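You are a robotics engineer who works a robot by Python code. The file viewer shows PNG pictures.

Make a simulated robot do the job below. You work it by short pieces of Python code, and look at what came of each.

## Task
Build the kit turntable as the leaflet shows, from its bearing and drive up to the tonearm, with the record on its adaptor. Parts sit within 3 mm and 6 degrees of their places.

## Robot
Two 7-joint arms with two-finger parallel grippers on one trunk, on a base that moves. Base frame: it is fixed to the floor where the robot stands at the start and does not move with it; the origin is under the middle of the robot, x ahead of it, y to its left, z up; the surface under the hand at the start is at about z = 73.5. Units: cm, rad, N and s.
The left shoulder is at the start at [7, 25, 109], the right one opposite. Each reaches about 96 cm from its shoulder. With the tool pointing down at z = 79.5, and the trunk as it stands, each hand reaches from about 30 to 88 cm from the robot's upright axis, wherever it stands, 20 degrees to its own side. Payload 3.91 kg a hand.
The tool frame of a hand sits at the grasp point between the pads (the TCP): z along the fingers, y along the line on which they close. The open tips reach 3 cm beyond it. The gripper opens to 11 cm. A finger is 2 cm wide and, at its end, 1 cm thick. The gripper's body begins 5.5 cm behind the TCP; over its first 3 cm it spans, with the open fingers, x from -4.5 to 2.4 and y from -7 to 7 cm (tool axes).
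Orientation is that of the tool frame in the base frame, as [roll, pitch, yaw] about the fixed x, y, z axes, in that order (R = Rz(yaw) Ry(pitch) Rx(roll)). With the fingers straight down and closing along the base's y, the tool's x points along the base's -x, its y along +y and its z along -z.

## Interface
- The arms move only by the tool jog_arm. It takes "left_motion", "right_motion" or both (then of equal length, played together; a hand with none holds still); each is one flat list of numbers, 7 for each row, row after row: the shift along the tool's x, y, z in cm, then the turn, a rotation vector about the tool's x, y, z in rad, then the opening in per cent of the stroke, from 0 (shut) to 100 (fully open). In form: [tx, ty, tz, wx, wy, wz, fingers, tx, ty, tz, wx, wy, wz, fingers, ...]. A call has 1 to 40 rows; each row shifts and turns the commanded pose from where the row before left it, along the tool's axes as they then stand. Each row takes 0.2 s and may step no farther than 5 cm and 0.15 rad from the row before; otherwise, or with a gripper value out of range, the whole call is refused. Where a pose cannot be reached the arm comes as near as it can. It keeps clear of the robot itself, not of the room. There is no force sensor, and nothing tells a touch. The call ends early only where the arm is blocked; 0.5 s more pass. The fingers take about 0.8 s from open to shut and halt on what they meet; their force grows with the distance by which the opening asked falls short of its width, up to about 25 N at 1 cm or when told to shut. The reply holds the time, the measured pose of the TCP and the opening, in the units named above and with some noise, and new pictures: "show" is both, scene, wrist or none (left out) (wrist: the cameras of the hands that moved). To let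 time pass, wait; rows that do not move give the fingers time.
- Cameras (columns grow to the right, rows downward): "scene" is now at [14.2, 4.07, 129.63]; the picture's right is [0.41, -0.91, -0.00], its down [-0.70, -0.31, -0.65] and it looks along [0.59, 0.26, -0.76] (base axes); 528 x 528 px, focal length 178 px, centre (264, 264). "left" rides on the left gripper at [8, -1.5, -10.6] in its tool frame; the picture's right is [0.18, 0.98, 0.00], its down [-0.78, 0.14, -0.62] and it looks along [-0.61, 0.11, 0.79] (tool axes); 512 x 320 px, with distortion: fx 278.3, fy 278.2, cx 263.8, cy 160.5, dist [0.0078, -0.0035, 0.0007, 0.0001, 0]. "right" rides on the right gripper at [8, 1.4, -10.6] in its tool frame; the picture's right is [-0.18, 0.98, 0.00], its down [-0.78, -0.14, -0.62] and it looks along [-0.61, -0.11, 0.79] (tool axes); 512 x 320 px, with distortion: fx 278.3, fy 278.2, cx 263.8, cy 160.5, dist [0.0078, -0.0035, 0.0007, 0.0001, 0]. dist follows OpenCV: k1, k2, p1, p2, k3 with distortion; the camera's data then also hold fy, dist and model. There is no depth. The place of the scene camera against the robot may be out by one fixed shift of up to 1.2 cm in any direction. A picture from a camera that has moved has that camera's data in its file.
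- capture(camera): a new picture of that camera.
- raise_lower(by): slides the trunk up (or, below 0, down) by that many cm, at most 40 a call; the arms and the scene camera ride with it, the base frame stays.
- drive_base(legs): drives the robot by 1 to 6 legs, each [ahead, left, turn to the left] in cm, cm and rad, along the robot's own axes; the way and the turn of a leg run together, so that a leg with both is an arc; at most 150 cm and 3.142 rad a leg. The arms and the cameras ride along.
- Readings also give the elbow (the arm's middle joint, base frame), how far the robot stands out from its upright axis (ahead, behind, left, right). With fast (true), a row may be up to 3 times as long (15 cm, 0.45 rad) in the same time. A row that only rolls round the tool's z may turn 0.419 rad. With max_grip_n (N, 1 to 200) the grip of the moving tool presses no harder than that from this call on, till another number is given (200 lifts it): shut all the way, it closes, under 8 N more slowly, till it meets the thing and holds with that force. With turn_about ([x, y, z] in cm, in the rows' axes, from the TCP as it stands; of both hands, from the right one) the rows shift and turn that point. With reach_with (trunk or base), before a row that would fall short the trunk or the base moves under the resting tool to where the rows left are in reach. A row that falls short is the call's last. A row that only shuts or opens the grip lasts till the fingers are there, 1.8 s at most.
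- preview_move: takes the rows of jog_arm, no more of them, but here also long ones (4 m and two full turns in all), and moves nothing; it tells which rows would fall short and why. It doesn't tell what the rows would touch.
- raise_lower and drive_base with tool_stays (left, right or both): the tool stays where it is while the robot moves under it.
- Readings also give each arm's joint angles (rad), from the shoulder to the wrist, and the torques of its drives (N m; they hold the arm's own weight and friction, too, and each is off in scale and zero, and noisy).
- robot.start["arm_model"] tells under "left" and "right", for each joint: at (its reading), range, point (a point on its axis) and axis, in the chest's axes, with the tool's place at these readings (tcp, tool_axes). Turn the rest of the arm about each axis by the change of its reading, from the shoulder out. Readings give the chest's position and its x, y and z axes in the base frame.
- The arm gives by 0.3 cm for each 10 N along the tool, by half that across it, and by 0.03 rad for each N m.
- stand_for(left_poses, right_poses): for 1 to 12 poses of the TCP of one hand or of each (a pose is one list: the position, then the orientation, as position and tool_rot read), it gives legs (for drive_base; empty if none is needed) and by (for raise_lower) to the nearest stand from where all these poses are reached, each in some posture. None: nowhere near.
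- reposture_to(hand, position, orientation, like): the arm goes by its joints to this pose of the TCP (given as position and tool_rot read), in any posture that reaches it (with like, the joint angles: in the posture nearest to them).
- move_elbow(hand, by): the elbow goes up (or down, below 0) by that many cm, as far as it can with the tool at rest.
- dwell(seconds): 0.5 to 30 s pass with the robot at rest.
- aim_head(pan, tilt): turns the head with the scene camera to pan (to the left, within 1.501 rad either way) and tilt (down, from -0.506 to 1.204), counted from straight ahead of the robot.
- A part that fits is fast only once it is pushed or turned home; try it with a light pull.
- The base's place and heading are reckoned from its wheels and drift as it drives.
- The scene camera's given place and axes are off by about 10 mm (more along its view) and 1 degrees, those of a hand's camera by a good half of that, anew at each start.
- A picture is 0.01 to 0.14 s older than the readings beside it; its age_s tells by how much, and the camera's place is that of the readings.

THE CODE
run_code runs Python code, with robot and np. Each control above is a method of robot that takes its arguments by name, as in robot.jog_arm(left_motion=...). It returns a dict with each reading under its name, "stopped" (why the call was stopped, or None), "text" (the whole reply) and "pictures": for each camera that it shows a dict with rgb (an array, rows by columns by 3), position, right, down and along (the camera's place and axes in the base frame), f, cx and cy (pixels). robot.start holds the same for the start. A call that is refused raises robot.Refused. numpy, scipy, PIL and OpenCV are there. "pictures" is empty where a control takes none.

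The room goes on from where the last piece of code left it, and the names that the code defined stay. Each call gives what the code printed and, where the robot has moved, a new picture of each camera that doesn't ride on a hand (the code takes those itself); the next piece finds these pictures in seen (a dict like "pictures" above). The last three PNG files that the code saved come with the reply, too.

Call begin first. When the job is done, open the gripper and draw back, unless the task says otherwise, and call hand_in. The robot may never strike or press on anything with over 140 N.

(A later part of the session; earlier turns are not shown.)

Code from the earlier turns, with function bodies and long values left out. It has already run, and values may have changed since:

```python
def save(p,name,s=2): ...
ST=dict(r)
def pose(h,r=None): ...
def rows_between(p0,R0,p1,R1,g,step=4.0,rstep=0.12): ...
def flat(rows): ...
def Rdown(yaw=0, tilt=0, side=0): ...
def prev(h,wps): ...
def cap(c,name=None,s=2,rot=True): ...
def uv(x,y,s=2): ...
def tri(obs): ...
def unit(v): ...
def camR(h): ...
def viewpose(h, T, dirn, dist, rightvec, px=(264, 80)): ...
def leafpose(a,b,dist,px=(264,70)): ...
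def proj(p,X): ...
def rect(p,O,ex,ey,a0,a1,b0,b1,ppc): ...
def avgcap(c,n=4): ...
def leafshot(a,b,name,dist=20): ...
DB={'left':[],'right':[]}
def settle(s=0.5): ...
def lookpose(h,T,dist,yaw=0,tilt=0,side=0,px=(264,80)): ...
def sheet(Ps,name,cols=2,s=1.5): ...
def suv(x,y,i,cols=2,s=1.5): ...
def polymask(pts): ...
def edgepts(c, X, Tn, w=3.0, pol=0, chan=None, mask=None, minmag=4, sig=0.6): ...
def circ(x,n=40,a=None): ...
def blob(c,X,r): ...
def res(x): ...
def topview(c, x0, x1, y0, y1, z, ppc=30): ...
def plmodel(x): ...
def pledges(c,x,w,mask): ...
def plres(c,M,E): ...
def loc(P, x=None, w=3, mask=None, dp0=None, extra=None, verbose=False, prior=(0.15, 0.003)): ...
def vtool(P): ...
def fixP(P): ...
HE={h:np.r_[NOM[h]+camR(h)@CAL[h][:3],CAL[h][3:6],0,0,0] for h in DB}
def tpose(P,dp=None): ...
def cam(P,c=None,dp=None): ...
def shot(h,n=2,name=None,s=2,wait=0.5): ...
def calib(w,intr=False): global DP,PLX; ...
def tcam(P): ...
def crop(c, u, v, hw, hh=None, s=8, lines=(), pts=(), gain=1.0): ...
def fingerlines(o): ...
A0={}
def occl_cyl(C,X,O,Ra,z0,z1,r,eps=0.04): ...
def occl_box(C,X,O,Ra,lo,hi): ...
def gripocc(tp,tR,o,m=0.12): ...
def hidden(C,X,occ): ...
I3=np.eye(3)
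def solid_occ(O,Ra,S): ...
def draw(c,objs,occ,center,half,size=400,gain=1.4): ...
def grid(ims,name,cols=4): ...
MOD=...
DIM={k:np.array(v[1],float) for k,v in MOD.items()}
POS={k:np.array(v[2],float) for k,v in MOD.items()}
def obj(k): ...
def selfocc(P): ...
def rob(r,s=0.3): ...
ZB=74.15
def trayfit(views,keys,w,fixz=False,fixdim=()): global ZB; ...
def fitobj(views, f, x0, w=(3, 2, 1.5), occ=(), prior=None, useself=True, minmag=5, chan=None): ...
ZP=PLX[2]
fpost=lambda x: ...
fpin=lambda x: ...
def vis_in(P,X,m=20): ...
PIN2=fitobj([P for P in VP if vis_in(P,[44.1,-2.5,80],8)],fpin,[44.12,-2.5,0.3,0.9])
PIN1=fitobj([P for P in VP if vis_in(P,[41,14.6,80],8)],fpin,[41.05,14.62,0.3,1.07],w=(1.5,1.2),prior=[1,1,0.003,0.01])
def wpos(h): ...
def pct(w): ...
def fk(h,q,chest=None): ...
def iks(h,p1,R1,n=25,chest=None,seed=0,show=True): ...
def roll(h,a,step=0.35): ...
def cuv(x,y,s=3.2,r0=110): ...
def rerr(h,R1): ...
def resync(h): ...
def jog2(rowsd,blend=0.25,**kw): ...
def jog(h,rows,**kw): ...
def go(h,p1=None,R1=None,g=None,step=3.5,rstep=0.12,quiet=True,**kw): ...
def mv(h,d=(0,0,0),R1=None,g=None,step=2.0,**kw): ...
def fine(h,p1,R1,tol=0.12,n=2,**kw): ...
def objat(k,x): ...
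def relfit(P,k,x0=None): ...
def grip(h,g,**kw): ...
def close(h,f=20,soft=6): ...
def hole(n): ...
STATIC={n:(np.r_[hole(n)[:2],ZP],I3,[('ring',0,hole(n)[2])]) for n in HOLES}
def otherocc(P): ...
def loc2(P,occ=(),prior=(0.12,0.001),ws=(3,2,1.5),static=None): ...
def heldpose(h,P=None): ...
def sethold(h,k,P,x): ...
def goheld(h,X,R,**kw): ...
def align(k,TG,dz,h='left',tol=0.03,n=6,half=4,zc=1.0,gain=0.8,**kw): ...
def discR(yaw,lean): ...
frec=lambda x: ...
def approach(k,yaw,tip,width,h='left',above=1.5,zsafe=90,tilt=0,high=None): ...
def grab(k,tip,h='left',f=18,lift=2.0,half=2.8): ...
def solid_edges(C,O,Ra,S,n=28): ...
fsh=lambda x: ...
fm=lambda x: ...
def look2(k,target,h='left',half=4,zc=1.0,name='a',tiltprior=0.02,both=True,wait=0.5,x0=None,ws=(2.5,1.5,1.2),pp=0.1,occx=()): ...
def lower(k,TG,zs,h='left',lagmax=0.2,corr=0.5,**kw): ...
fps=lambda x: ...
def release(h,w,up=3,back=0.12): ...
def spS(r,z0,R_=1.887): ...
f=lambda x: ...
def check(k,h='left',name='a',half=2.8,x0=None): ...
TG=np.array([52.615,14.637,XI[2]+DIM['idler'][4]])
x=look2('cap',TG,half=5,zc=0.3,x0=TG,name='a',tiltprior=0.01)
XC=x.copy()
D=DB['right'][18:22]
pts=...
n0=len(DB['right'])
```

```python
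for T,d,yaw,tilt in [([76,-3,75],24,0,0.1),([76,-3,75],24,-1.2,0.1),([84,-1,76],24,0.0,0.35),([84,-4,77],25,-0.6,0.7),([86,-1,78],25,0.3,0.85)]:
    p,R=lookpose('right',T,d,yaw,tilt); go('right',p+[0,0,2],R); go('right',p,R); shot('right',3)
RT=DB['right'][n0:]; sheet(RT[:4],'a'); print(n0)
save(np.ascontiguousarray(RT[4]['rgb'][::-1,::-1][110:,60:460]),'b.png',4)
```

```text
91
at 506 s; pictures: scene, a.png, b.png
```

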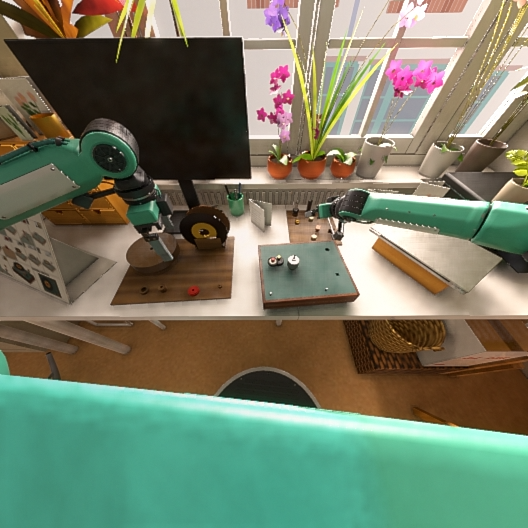

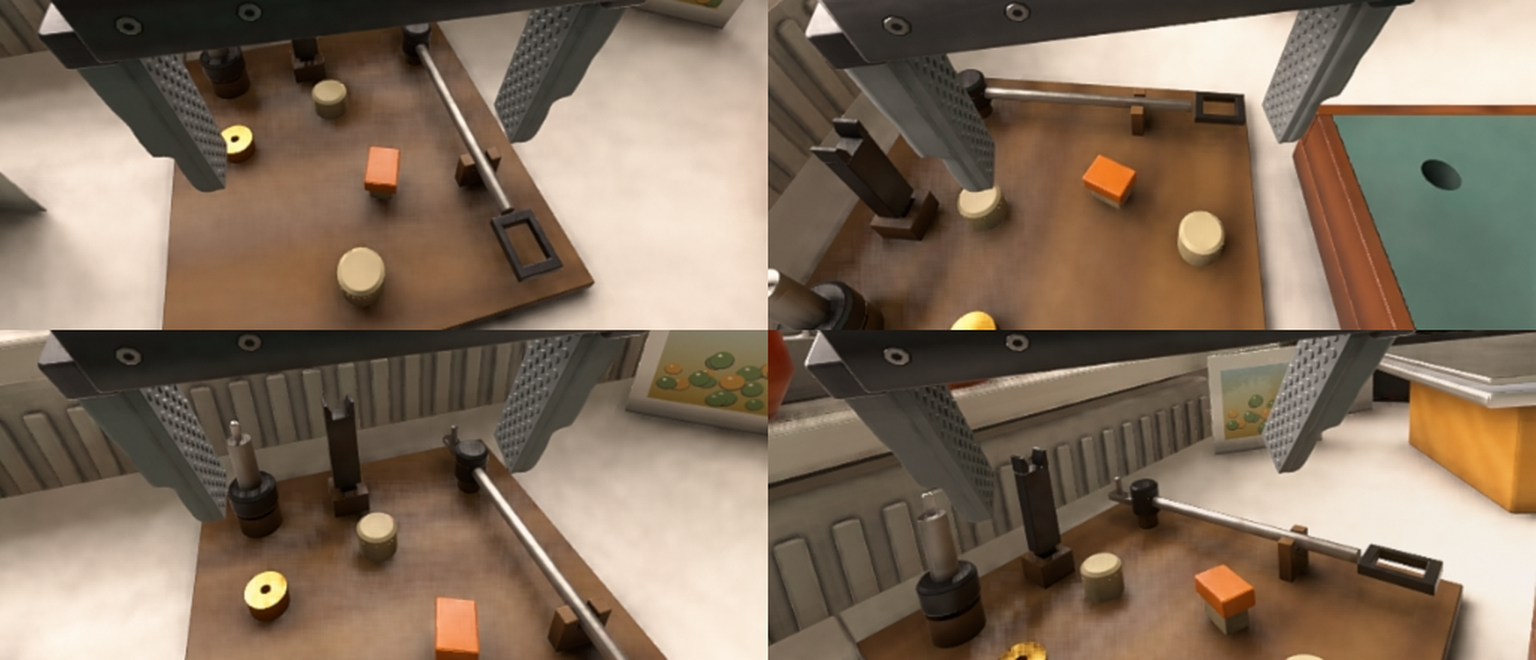

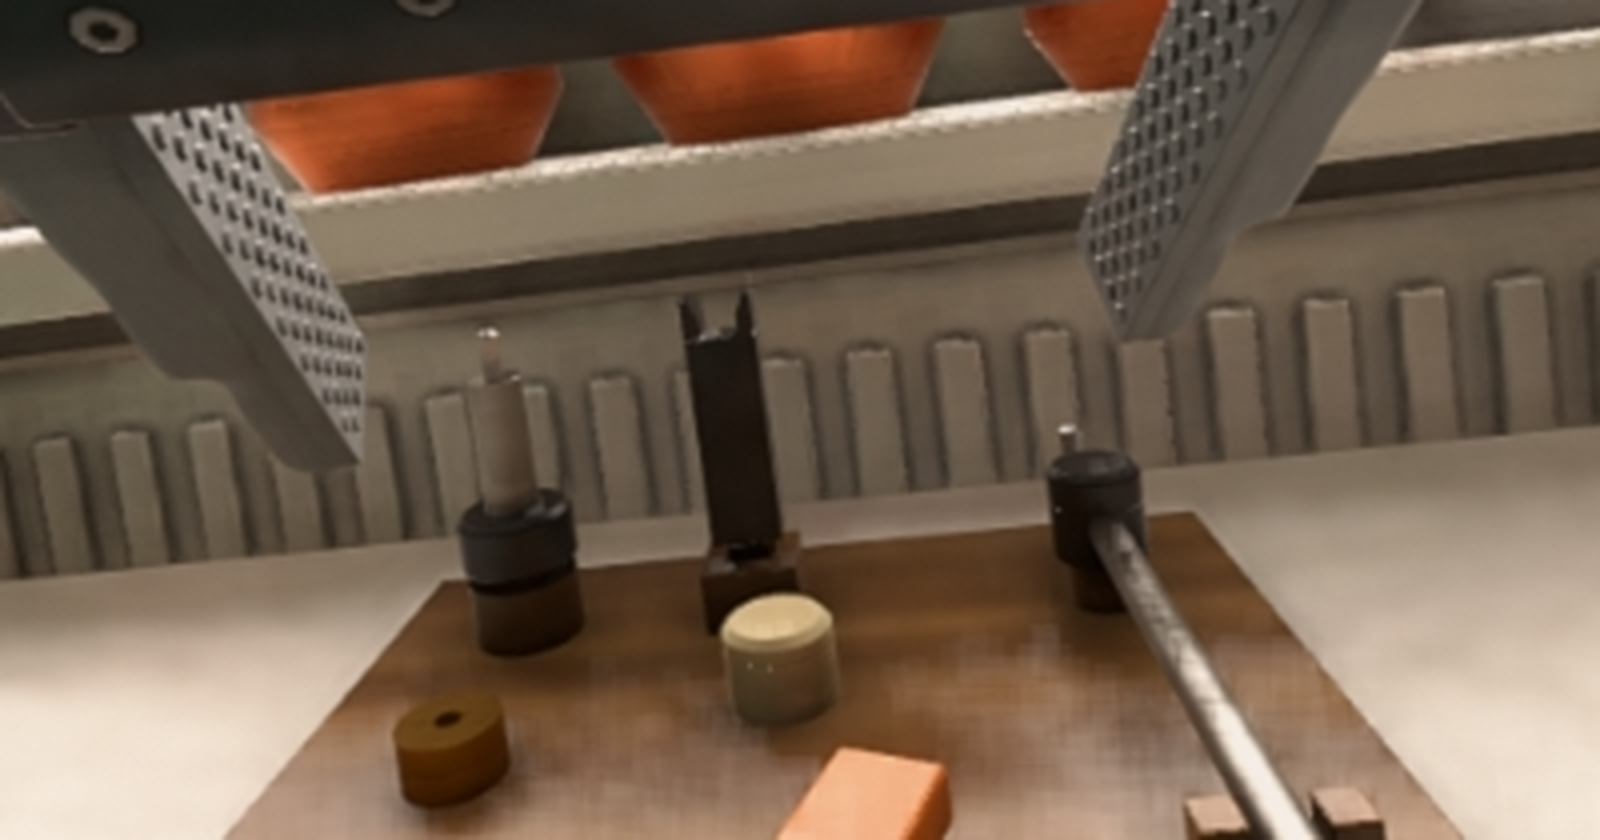

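```python
kn=lambda d:[('cyl_b',0,d[1]-0.2,d[0]),('ring',d[1],d[2]),('occ',0,d[1]-0.02,d[2])]
MOD['knobA']=(kn,None,None); MOD['knobB']=(kn,None,None)
MOD['weight']=(lambda d:[('cyl',0,d[1],d[0]),('ring',d[1],d[2])],None,None)
MOD['pillar']=(lambda d:[('cyl',d[1],d[2],d[0]),('cyl_s',d[2],d[4],d[3]),('cyl_s',d[4],d[4]+1.1,d[5])],None,None)
DIM.update(knobA=np.array([1.15,1.7,0.98]),knobB=np.array([1.15,1.7,0.98]),weight=np.array([1.05,1.2,0.27]),pillar=np.array([1.4,1.9,3.3,0.65,6.5,0.25]))
POS.update(knobA=A0['knobA'][:2]+[-0.15,0],knobB=A0['knobB'][:2],weight=A0['weight'][:2],pillar=A0['pillar'][:2])
RT2=RT+DB['right'][18:22]
KR=['knobA','knobB','weight','pillar']
for k in KR: print(k,fitobj(RT2,lambda x:(np.r_[x[:2],ZB],I3,MOD[k][0](x[2:])),np.r_[POS[k],DIM[k]],w=(4,3,2),prior=[.3]*(2+len(DIM[k]))))
ZBL=ZB
for w in (3,2.5,2,1.5): trayfit(RT2,KR,w)
for k in KR: print(k,POS[k],DIM[k])
grid([draw(cam(P),[obj(k)],selfocc(P),np.r_[POS[k],ZB+hh/2],half) for k,hh,half,P in [('knobA',2,2.2,RT[4]),('knobA',2,2.2,RT[3]),('knobB',2,2.2,RT[0]),('knobB',2,2.2,RT[1]),('weight',1.3,2,RT[4]),('weight',1.3,2,RT[2]),('pillar',8,4.5,RT[4]),('pillar',8,4.5,RT[3])]],'a')
```

```text
knobA [84.969 -1.601  1.175  1.745  1.064]
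knobB [72.327 -1.875  1.158  1.641  1.185]
weight [82.264  4.94   1.091  1.156  0.253]
pillar [88.478  5.76   1.445  1.905  3.231  0.668  6.502  0.218]
ZB 74.15137145464296 med 0.16999552544589558 dp 0.04987010082512357
ZB 74.14387567780052 med 0.1552485126656068 dp 0.05076878102666833
ZB 74.14492891481406 med 0.13882518389517642 dp 0.0510808792197702
ZB 74.14462221536361 med 0.125332958260423 dp 0.05123814832840235
knobA [84.963 -1.588] [1.185 1.827 1.033]
knobB [72.409 -1.905] [1.14  1.913 1.079]
weight [82.3    4.942] [1.107 1.199 0.262]
pillar [88.557  5.773] [1.28  1.815 3.416 0.702 6.556 0.225]
at 506 s; pictures: a.png
```

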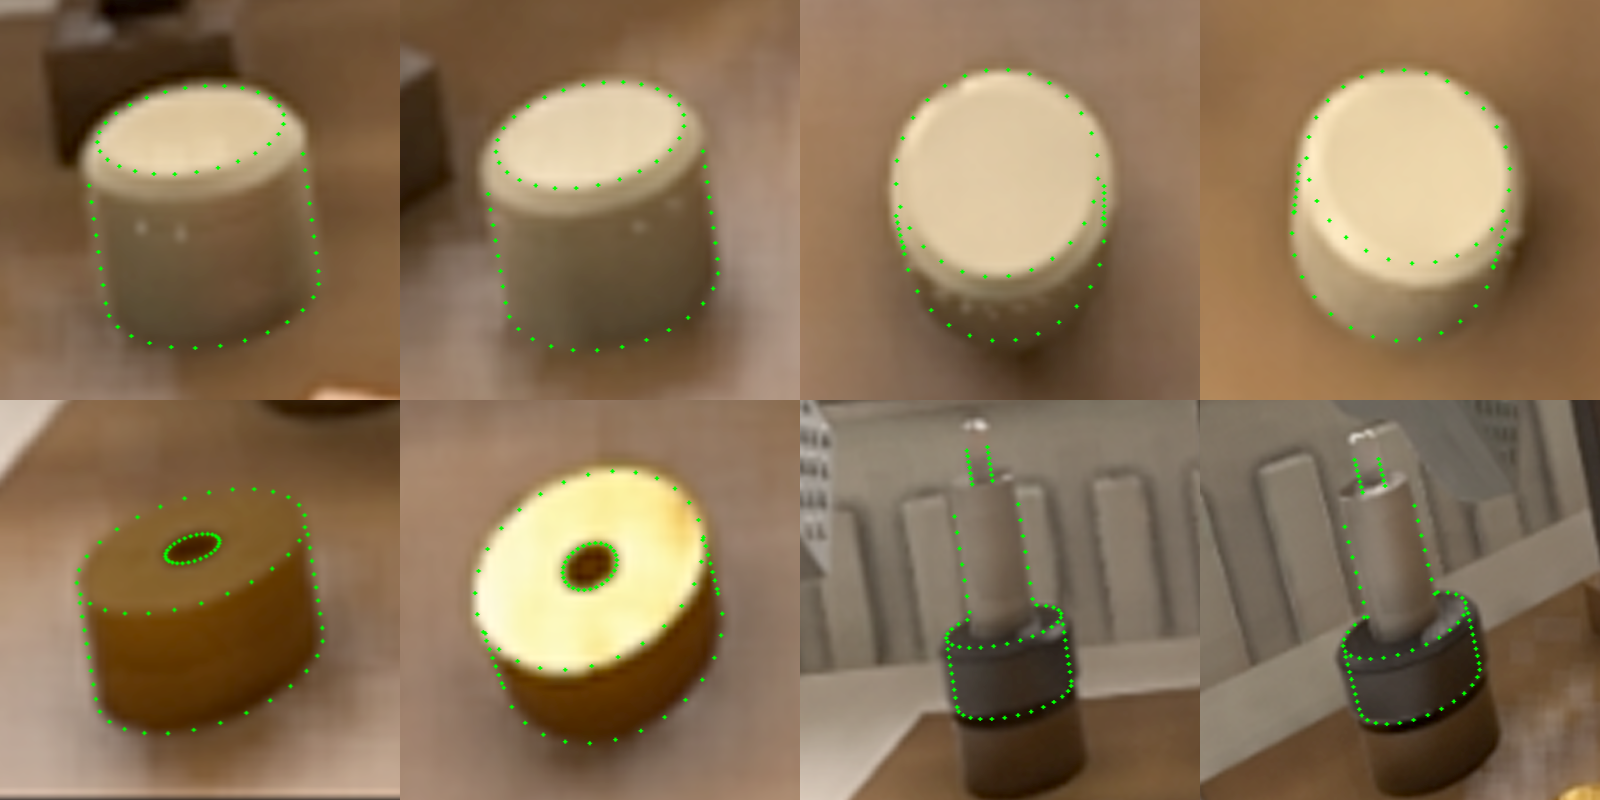

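```python
kn=lambda d:[('cyl_b',0,1.6,1.195),('far',1.8,1.02),('occ',0,1.78,1.0)]
MOD['knobA']=(kn,None,None); MOD['knobB']=(kn,None,None); ZBR=74.17; ZB=ZBR
POS['knobB']=np.array([72.37,-1.9])
mv('right',[0,0,6])
x=approach('knobB',0,0.65,3.6,h='right',zsafe=90,above=2.0)
grab('knobB',0.65,h='right',f=18,half=2.6,lift=2.5)
```

```text
knobB seen at [72.522 -1.913 74.174] rel to tips (mm) [  1.7  -0.8 -27.6] med 0.33 cmd-read [ 0.3 -0.5 -0.7] open 3.61
knobB seen at [72.376 -1.932 74.178] rel to tips (mm) [-1.6  0.9 -4.4] med 0.32 cmd-read [-0.2  0.8  1.3] open 3.61
knobB seen at [72.382 -1.887 74.178] rel to tips (mm) [-0.2  0.2 -5.8] med 0.28 cmd-read [0.1 0.3 1.3] open 3.61
closed 2.31 2.29
knobB seen at [72.407 -1.845 74.172] rel to tips (mm) [-0.1  0.5 -6.3] med 0.41 cmd-read [0.  0.1 1. ] open 2.29
held [0.011 0.048 3.625]
after lift: shift mm [-0.21 -0.6   0.19] 2.29
at 520 s; pictures: scene, a.png
```

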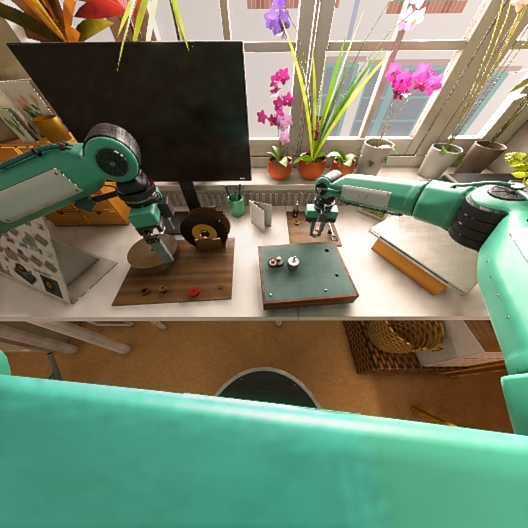

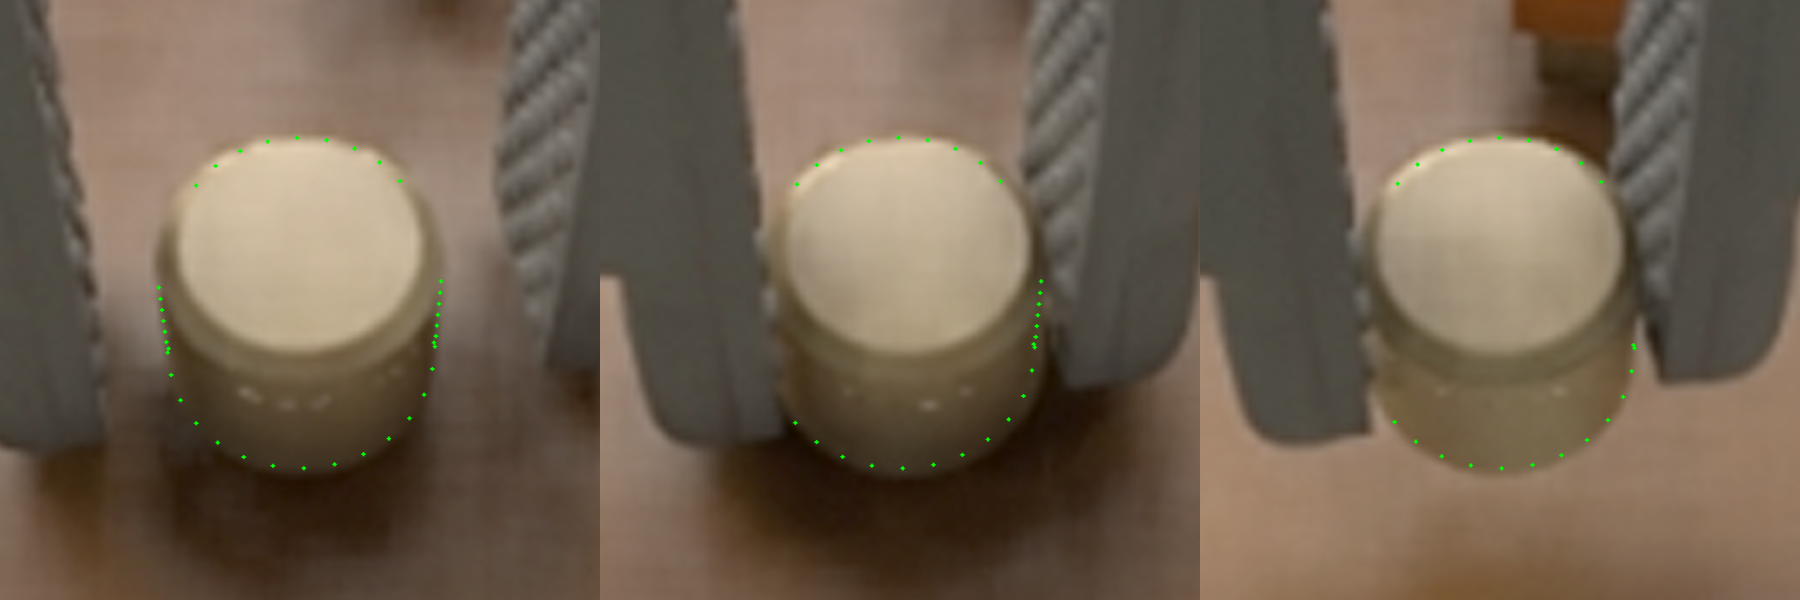

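```python
TG=np.r_[PIN2[:2],ZP]
LO=lookpose('left',[44,-2.5,81],27,-1.55,0.9,px=(264,70)); print(LO[0],LO[0]+3*LO[1][:,2],LO[0]+LO[1]@HE['left'][:3])
prev('left',[([43,25,96],Rdown(-1.55,0.6)),LO])
R=Rdown(0.9); prev('right',[([72,-2,90],Rdown(0)),(TG+[0,0,9],R),(TG+[0,0,3.6],R)])
```

```text
[43.6    9.723 89.385] [43.649  7.373 87.52 ] [41.419 24.035 89.46 ]
every row is in reach
every row is in reach
at 520 s; pictures: scene
```

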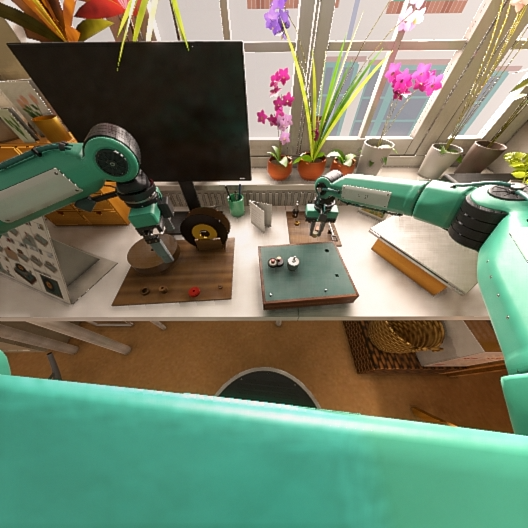

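```python
go('left',[43,25,96],Rdown(-1.55,0.6),g=80); go('left',LO[0]+[0,2,0.3],LO[1])
go('right',[72,-2,90],Rdown(0)); goheld('right',TG+[0,0,6],R); goheld('right',TG+[0,0,3.0],R,step=1.5)
x=look2('knobB',TG,h='right',half=3.5,zc=-0.5,tiltprior=0.005)
V=look2.V; gocc=gripocc(*tpose(V[0]),2.38,0.12)
f=lambda x:(x[:3],I3,[('cyl_b',0,x[4]-0.2,x[3]),('ring',x[4],x[5])])
xx=fitobj(V,f,np.r_[x[:3],1.195,1.85,1.0],w=(2,1.5,1.2),occ=gocc,prior=[.1,.1,.1,.02,.1,.1]); print(xx[:3]-TG,xx[3:],fitobj.info)
xp=fitobj(V,fpin,PIN2,w=(1.5,1.2),occ=gocc+solid_occ(*f(xx)),prior=[.05,.05,.02,.1]); print(xp,PIN2,fitobj.info)
grid([draw(cam(V_),[f(xx),fpin(xp)],gocc,xx[:3]+[0,0,-0.5],3.2,800) for V_ in V],'a',2)
```

```text
loc [(0.05, 107, [-0.2, -0.4, -0.6]), (0.18, 251, [-1.1, 0.3, 0.8])] fit 0.28 [21, 21]
  via tool: d mm [-0.68 -0.69 27.9 ]  | fit: d mm [-0.77 -1.49 28.83] tilt mrad [-4.  1.] open 2.29 lag [-0.9 -0.6 -1.7] tq [20.41, -2.64, 3.85, -1.56]
[-0.086 -0.162  2.822] [1.198 1.881 1.026] {'med': 0.16580670571798495, 'n': [38, 26], 'sd': array([0.009, 0.01 , 0.021, 0.009, 0.024, 0.008])}
[44.09  -2.528  0.276  1.05 ] [44.088 -2.52   0.296  1.073] {'med': 0.19074022141747962, 'n': [13, 45], 'sd': array([0.011, 0.014, 0.009, 0.02 ])}
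at 530 s; pictures: scene, a.png
```

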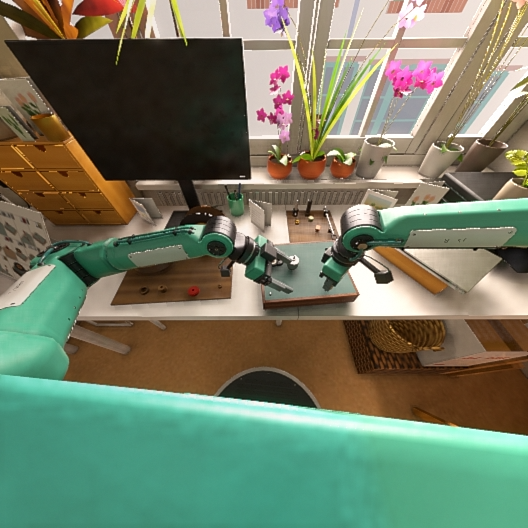

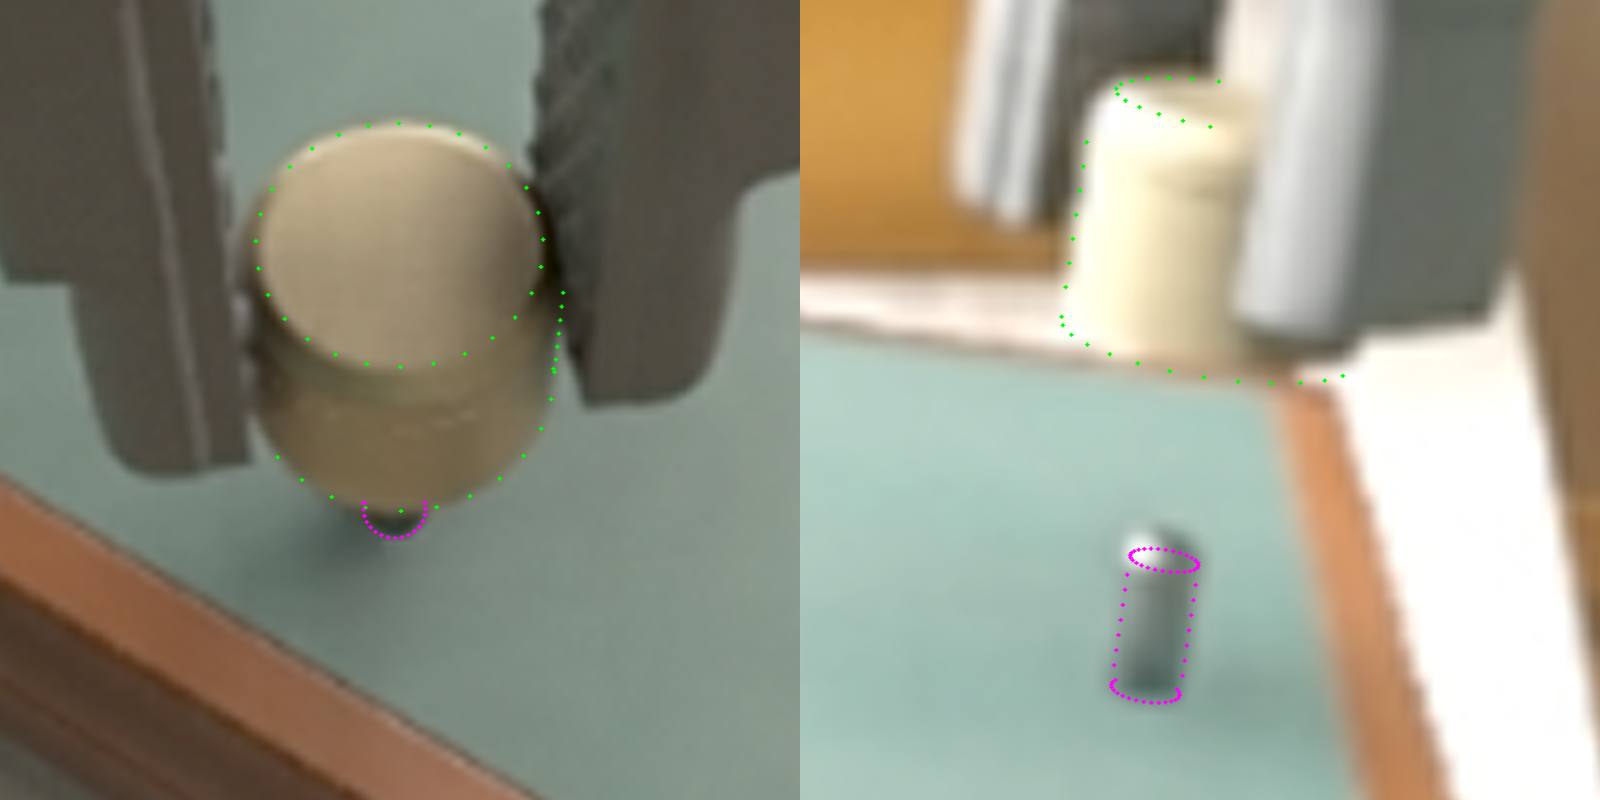

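```python
kn=lambda d:[('cyl_b',0,1.68,1.198),('ring',1.88,1.025),('occ',0,1.86,1.0)]
MOD['knobA']=(kn,None,None); MOD['knobB']=(kn,None,None)
sethold('right','knobB',V[0],xx[:3])
mv('right',[0.08,0.15,-1.33],step=0.4)
lower.x=align('knobB',TG,1.5,h='right',half=2.8,zc=0,tiltprior=0.005,tol=0.04,n=6,gain=0.6)
x=lower('knobB',TG,[0.95,0.2,-0.12],h='right',half=2.8,zc=0.6,tiltprior=0.01)
```

```text
held [0.095 0.004 3.593]
loc [(0.06, 96, [0.0, -0.5, 0.1]), (0.18, 228, [-1.2, 0.4, 0.8])] fit 0.18 [37, 30]
  via tool: d mm [-0.27  0.68 15.76]  | fit: d mm [-0.18  0.72 15.67] tilt mrad [ 2. -2.] open 2.29 lag [-1.1  0.2 -0.9] tq [19.41, -2.23, 4.4, -1.37]
loc [(0.05, 96, [-0.0, 0.3, -0.1]), (0.19, 230, [-1.2, 0.4, 0.8])] fit 0.2 [38, 31]
  via tool: d mm [ 0.5   0.29 16.4 ]  | fit: d mm [ 0.69  0.39 16.15] tilt mrad [ 2. -2.] open 2.29 lag [-0.4  0.2 -0.3] tq [20.47, -3.19, 4.88, -1.22]
loc [(0.05, 96, [-0.0, 0.3, -0.1]), (0.18, 228, [-1.2, 0.4, 0.8])] fit 0.22 [38, 31]
  via tool: d mm [ 0.51  0.31 16.4 ]  | fit: d mm [ 0.67  0.41 16.14] tilt mrad [ 2. -2.] open 2.29 lag [-0.   0.5 -0.3] tq [20.42, -2.64, 4.57, -1.83]
loc [(0.06, 97, [-0.3, -0.2, -0.1]), (0.18, 229, [-1.2, 0.4, 0.8])] fit 0.19 [38, 30]
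  via tool: d mm [-0.37 -0.19 16.03]  | fit: d mm [-0.43 -0.25 16.22] tilt mrad [ 2. -1.] open 2.29 lag [-0.5  0.2 -0.6] tq [20.15, -2.81, 4.1, -1.56]
loc [(0.04, 96, [-1.1, -0.4, -0.3]), (0.17, 227, [-1.2, 0.4, 0.8])] fit 0.17 [37, 29]
  via tool: d mm [ 0.49 -0.29 15.3 ]  | fit: d mm [ 0.48 -0.31 15.34] tilt mrad [ 2. -1.] open 2.29 lag [ 0.1 -0.  -0.5] tq [19.8, -2.64, 4.31, -1.15]
loc [(0.05, 96, [-1.1, -0.3, -0.3]), (0.17, 227, [-1.2, 0.4, 0.7])] fit 0.2 [37, 31]
  via tool: d mm [ 0.51 -0.29 15.31]  | fit: d mm [ 0.49 -0.32 15.4 ] tilt mrad [ 2. -1.] open 2.29 lag [ 0.4 -0.2 -0.5] tq [20.02, -3.27, 4.2, -1.51]
loc [(0.06, 93, [-0.6, -0.6, -0.1]), (0.17, 217, [-1.2, 0.4, 0.8])] fit 0.16 [38, 30]
  via tool: d mm [ 0.26 -0.24  8.39]  | fit: d mm [ 0.22 -0.28  8.63] tilt mrad [ 6. -6.] open 2.29 lag [ 0.4 -0.3 -1.5] tq [20.22, -3.64, 4.04, -1.16]
loc [(0.06, 87, [-0.5, -0.1, -0.2]), (0.21, 212, [-1.1, 0.3, 0.7])] fit 0.22 [35, 30]
  via tool: d mm [-0.25 -0.11  2.35]  | fit: d mm [-0.21  0.02  2.22] tilt mrad [ 6. -3.] open 2.29 lag [ 0.  -0.3 -0.9] tq [19.68, -2.38, 3.95, -0.67]
loc [(0.06, 87, [-0.7, -0.1, -0.3]), (0.18, 207, [-1.1, 0.3, 0.8])] fit 0.16 [35, 29]
  via tool: d mm [0.58 0.14 0.31]  | fit: d mm [0.41 0.06 0.64] tilt mrad [ 6. -1.] open 2.29 lag [ 0.8 -0.1  0.5] tq [18.31, -3.1, 2.75, -1.7]
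resistance at 0.06383905890908181
at 541 s; pictures: scene, a.png
```

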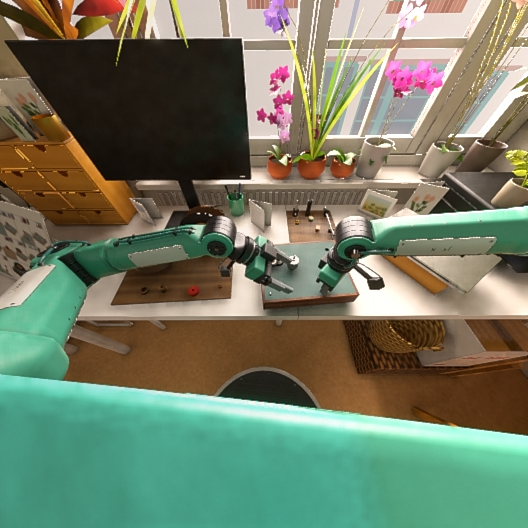

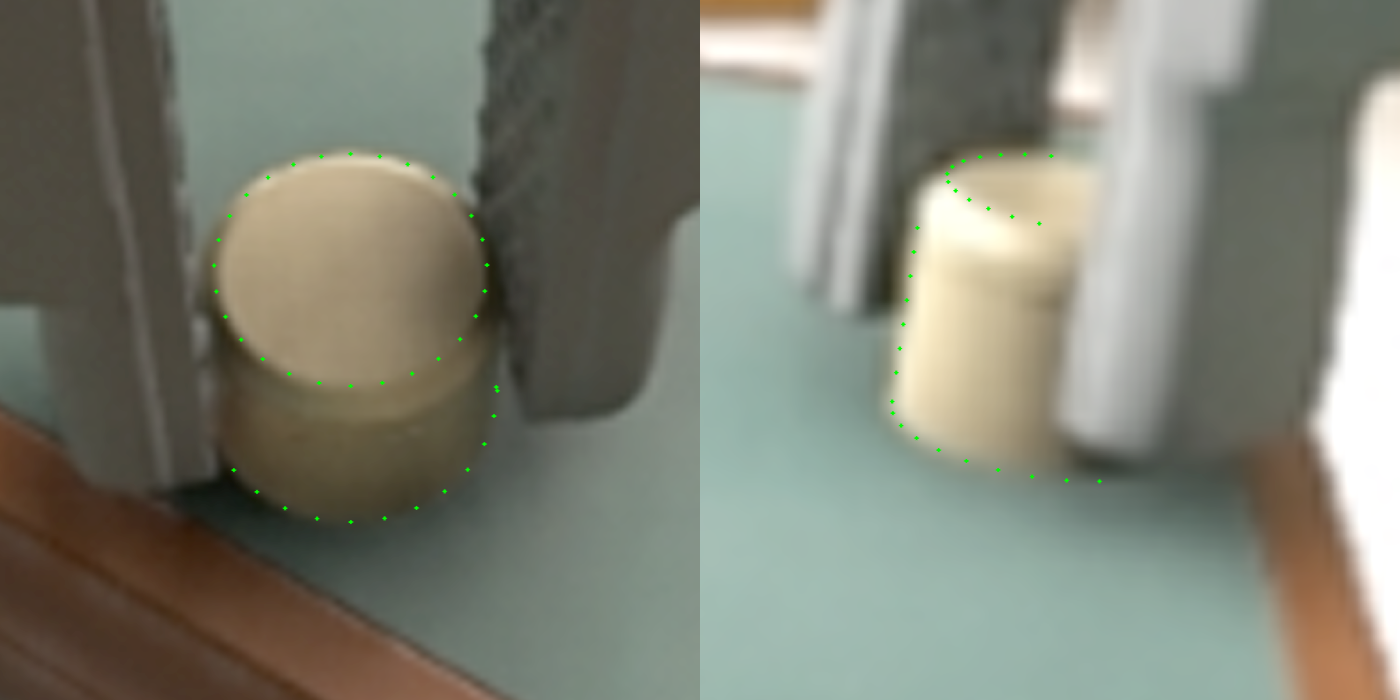

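```python
release('right',3.1,up=3.5,back=0.15)
x=look2('knobB',TG,h='right',half=3,zc=0.8,x0=TG,name='b',tiltprior=0.01); XK2=x.copy()
del STATIC['pin2']; STATIC['knobB']=objat('knobB',XK2[:3])
LO1=lookpose('left',[41,14.6,81],28,-1.65,0.9,px=(264,70)); print(LO1[0],LO1[0]+LO1[1]@HE['left'][:3])
go('left',*LO1,g=100)
mv('right',[0,0,6]); go('right',[70,-2,92],Rdown(0.0,0.35))
R=Rdown(0,0.35); G=np.r_[POS['knobA'],ZB+0.8]-3*R[:,2]
prev('right',[(np.r_[G[:2],90],R),(G,R)]); print(ST['right_joint angles'])
```

```text
loc [(0.07, 123, [0.4, -1.3, -0.1]), (0.19, 234, [-1.1, 0.3, 0.7])] fit 0.15 [49, 46]
  via tool: d mm [0. 0. 0.]  | fit: d mm [ 0.46 -0.    0.77] tilt mrad [ 3. -1.] open 3.09 lag [ 0.2 -0.8 -0.1] tq [19.14, -3.24, 4.7, -1.29]
[41.836 27.748 89.707] [41.095 42.207 89.782]
every row is in reach
[1.77, 0.56, -1.826, 1.583, -1.714, 1.236, -2.08]
at 549 s; pictures: scene, b.png
```

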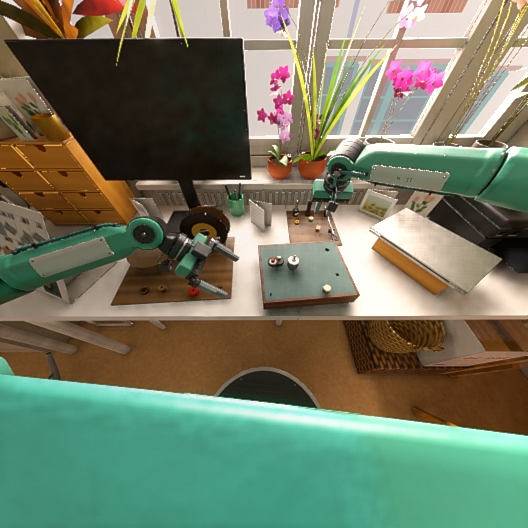

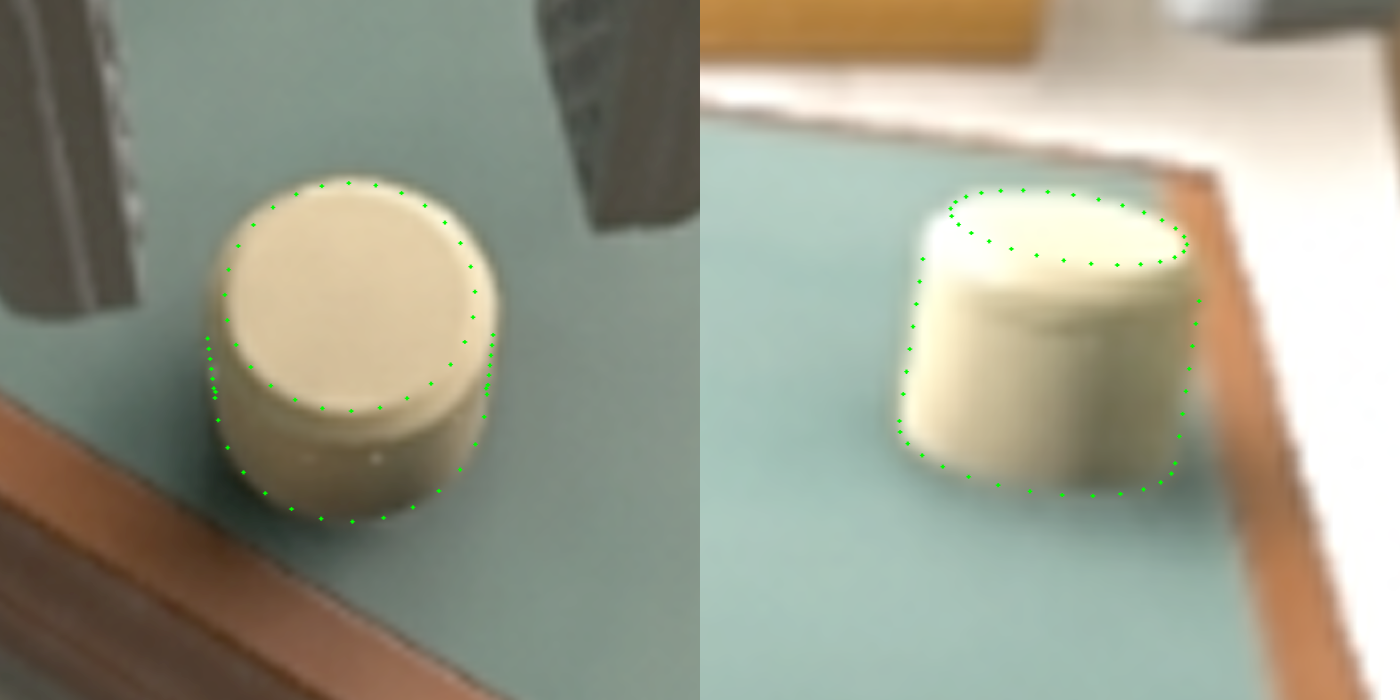

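```python
x=approach('knobA',0,0.8,3.6,h='right',zsafe=90,above=2.0,tilt=0.35)
grab('knobA',0.8,h='right',f=18,half=2.6,lift=2.5)
```

```text
knobA seen at [84.902 -1.541 74.154] rel to tips (mm) [ -0.3  -0.3 -27.2] med 0.34 cmd-read [ 0.2 -0.6  0.9] open 3.57
knobA seen at [84.952 -1.601 74.153] rel to tips (mm) [ 0.8  0.4 -8.6] med 0.27 cmd-read [0.6 0.4 0.3] open 3.57
closed 2.32 2.29
knobA seen at [84.934 -1.559 74.154] rel to tips (mm) [ 0.4  0.2 -8.1] med 0.31 cmd-read [ 0.2 -0.4  0.8] open 2.29
held [0.233 0.018 3.773]
after lift: shift mm [ 0.39  0.03 -0.3 ] 2.29
at 561 s; pictures: scene, a.png
```

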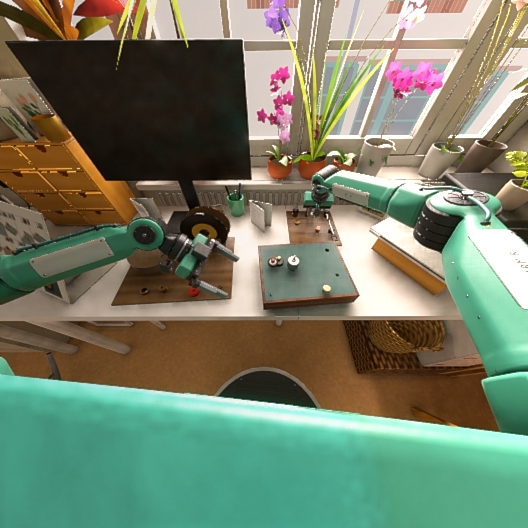

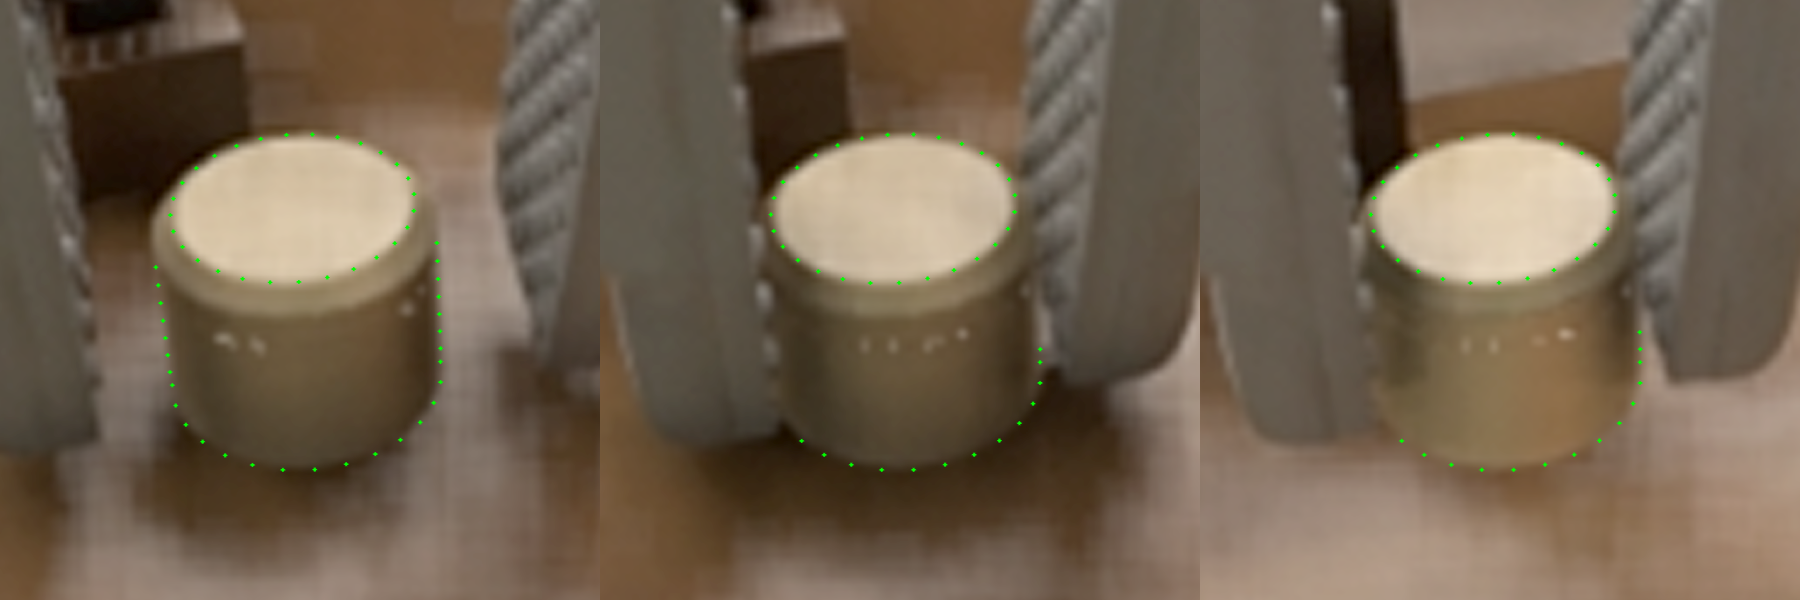

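```python
TG=np.r_[PIN1[:2],ZP]
mv('right',[-1,0,4],step=1.5); mv('right',[-4,0,9]); R=Rdown(0.9,0.35)
prev('right',[(TG+[0,0,13],R),(TG+[-0.6,-0.8,3.6],R)])
goheld('right',TG+[0,0,10],R); goheld('right',TG+[0,0,3.0],R,step=1.5)
x=look2('knobA',TG,h='right',half=3.2,zc=-0.5,tiltprior=0.005)
V=look2.V; gocc=gripocc(*tpose(V[0]),2.38,0.12)
fpin2=lambda x:(np.r_[x[:2],ZP],I3,[('cyl_b',0,1.05,x[2])])
xp=fitobj(V,fpin2,PIN1[:3],w=(1.5,1.2),occ=gocc+solid_occ(*objat('knobA',x)),prior=[.05,.05,.02]); print(xp,PIN1,fitobj.info)
grid([draw(cam(V_),[objat('knobA',x),fpin2(xp)],gocc,x[:3]+[0,0,-0.5],3.2,800) for V_ in V],'a',2)
```

```text
every row is in reach
loc [(0.15, 227, [-1.2, 0.9, -0.4]), (0.15, 393, [-1.2, 1.0, -0.5])] fit 0.23 [33, 36]
  via tool: d mm [-1.14  1.24 29.95]  | fit: d mm [-0.76  1.57 29.94] tilt mrad [ 8. -2.] open 2.29 lag [-1.1  1.2 -0.1] tq [21.46, -1.34, 4.37, -0.96]
[41.007 14.604  0.289] [40.997 14.605  0.297  1.061] {'med': 0.173525647874068, 'n': [33, 31], 'sd': array([0.01 , 0.011, 0.006])}
at 568 s; pictures: scene, a.png
```

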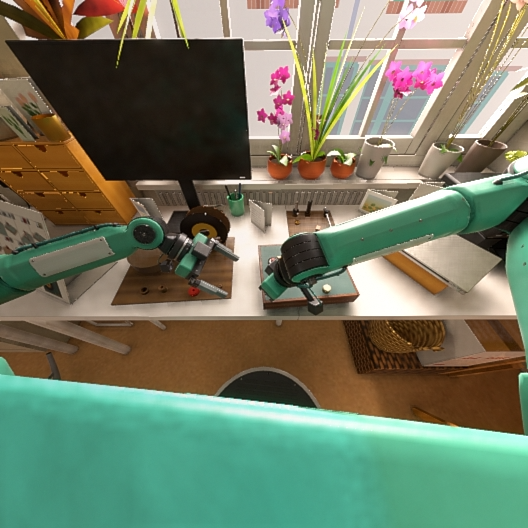

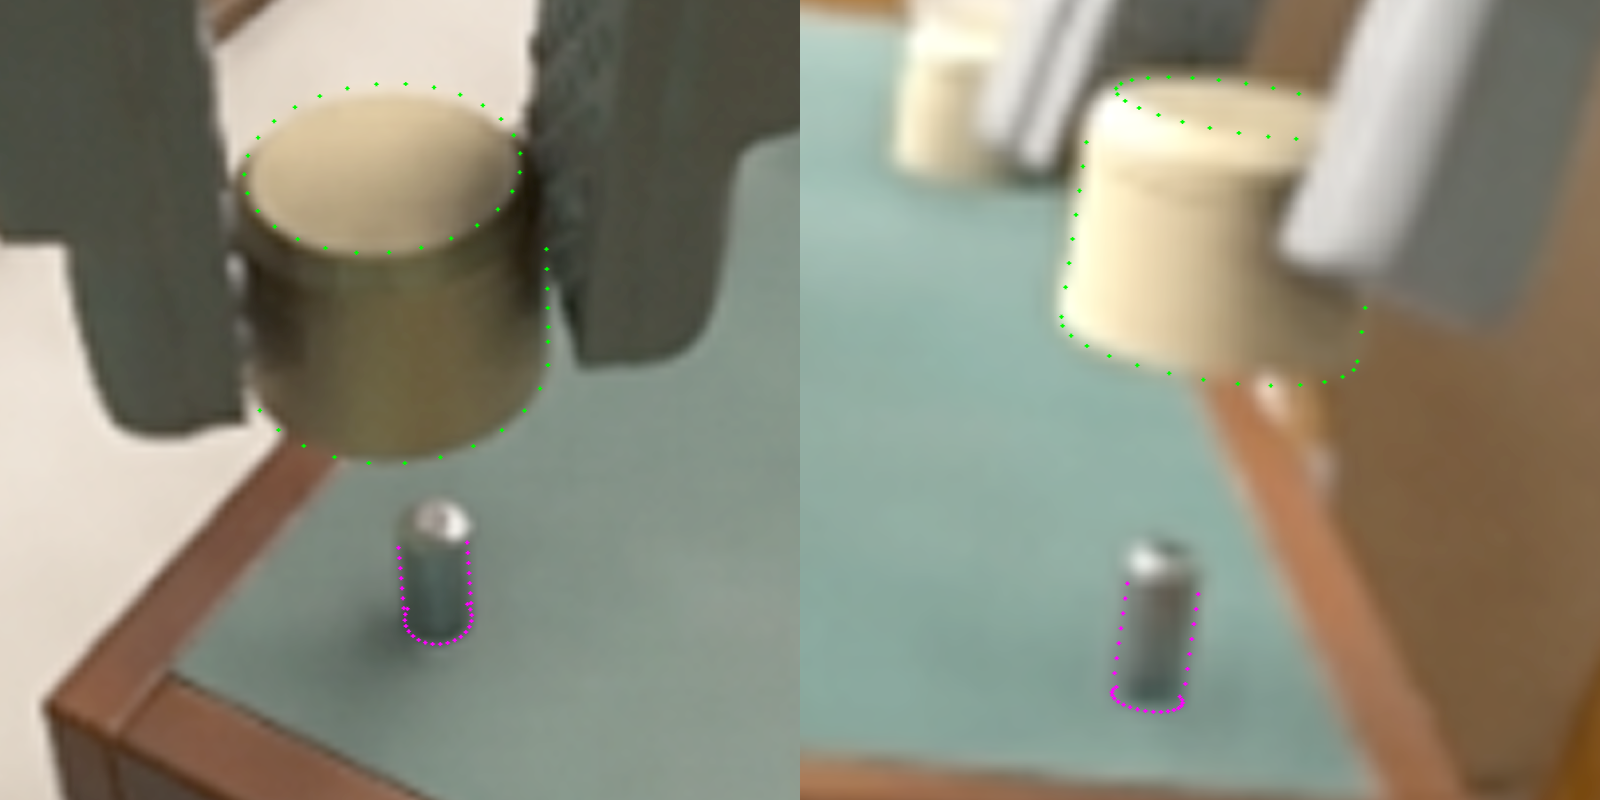

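```python
kn=lambda d:[('cyl_b',0,1.63,1.198),('ring',1.83,1.025),('occ',0,1.8,1.0)]
MOD['knobA']=(kn,None,None); MOD['knobB']=(kn,None,None)
TG=np.r_[41.003,14.604,ZP]
mv('right',[0.08,-0.13,-1.5],step=0.4)
lower.x=align('knobA',TG,1.5,h='right',half=2.8,zc=0,tiltprior=0.005,tol=0.05,n=6,gain=0.6)
x=lower('knobA',TG,[0.95,0.2,-0.12],h='right',half=2.8,zc=0.6,tiltprior=0.01)
if x[2]-TG[2]<0.15:
    release('right',3.1,up=3.5,back=0.15)
    x=look2('knobA',TG,h='right',half=3,zc=0.8,x0=TG,name='b',tiltprior=0.01); XK1=x.copy()
```

```text
loc [(0.16, 184, [-1.0, 0.6, -0.5]), (0.15, 373, [-1.2, 1.1, -0.6])] fit 0.14 [37, 36]
  via tool: d mm [ 0.39  0.34 14.25]  | fit: d mm [ 0.51  0.43 14.71] tilt mrad [3. 3.] open 2.29 lag [-0.3  1.6 -0.8] tq [20.45, -1.94, 4.11, -1.05]
loc [(0.15, 185, [-1.0, 0.6, -0.5]), (0.15, 372, [-1.2, 1.1, -0.6])] fit 0.13 [37, 38]
  via tool: d mm [ 0.43  0.33 14.32]  | fit: d mm [ 0.53  0.41 14.78] tilt mrad [3. 3.] open 2.29 lag [ 0.   1.8 -0.7] tq [20.42, -1.99, 3.94, -1.23]
loc [(0.16, 185, [-1.0, 0.6, -0.5]), (0.14, 372, [-1.2, 1.0, -0.6])] fit 0.16 [36, 38]
  via tool: d mm [ 0.43  0.31 14.28]  | fit: d mm [ 0.51  0.39 14.75] tilt mrad [3. 3.] open 2.29 lag [ 0.4  2.1 -0.8] tq [19.98, -1.79, 4.63, -1.5]
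loc [(0.16, 187, [-1.0, 0.6, -0.5]), (0.14, 371, [-1.2, 1.1, -0.5])] fit 0.15 [37, 36]
  via tool: d mm [ 0.44  0.33 14.27]  | fit: d mm [ 0.52  0.39 14.75] tilt mrad [3. 3.] open 2.29 lag [ 0.7  2.3 -0.8] tq [20.23, -1.62, 4.36, -0.76]
loc [(0.17, 189, [-0.8, 0.6, -1.2]), (0.14, 373, [-1.3, 1.1, -0.6])] fit 0.15 [37, 39]
  via tool: d mm [ 0.33  0.01 14.59]  | fit: d mm [ 0.45  0.1  15.02] tilt mrad [3. 3.] open 2.29 lag [ 0.9  2.2 -0.5] tq [20.66, -1.49, 3.95, -0.93]
loc [(0.17, 151, [-0.8, 0.3, 0.2]), (0.14, 369, [-1.1, 0.8, -0.6])] fit 0.11 [36, 36]
  via tool: d mm [ 0.01 -0.61  8.84]  | fit: d mm [-0.08 -0.58  9.39] tilt mrad [4. 6.] open 2.29 lag [ 0.8  1.6 -0.7] tq [20.34, -1.07, 4.8, -0.62]
loc [(0.21, 131, [-1.0, 0.3, -1.0]), (0.14, 359, [-1.1, 1.0, -0.6])] fit 0.13 [37, 36]
  via tool: d mm [-0.1  -0.7   1.49]  | fit: d mm [-0.14 -0.64  1.98] tilt mrad [3. 5.] open 2.29 lag [ 0.6  1.3 -0.7] tq [20.36, -0.89, 4.39, -0.38]
loc [(0.19, 112, [0.1, -0.1, 0.6]), (0.17, 356, [-1.2, 1.0, -0.6])] fit 0.13 [37, 36]
  via tool: d mm [-0.14 -0.43 -0.02]  | fit: d mm [-0.18 -0.24  0.34] tilt mrad [4. 5.] open 2.29 lag [0.4 1.2 1. ] tq [19.56, -1.42, 3.16, -0.56]
resistance at 0.03437050721359469
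loc [(0.15, 202, [-0.1, -0.1, -0.2]), (0.13, 388, [-1.0, 0.9, -0.6])] fit 0.15 [49, 50]
  via tool: d mm [0. 0. 0.]  | fit: d mm [ 0.48 -0.32  0.86] tilt mrad [-3. -1.] open 3.07 lag [-0.4  0.8 -0. ] tq [19.89, -1.81, 4.17, -1.59]
at 582 s; pictures: scene, a.png, b.png
```

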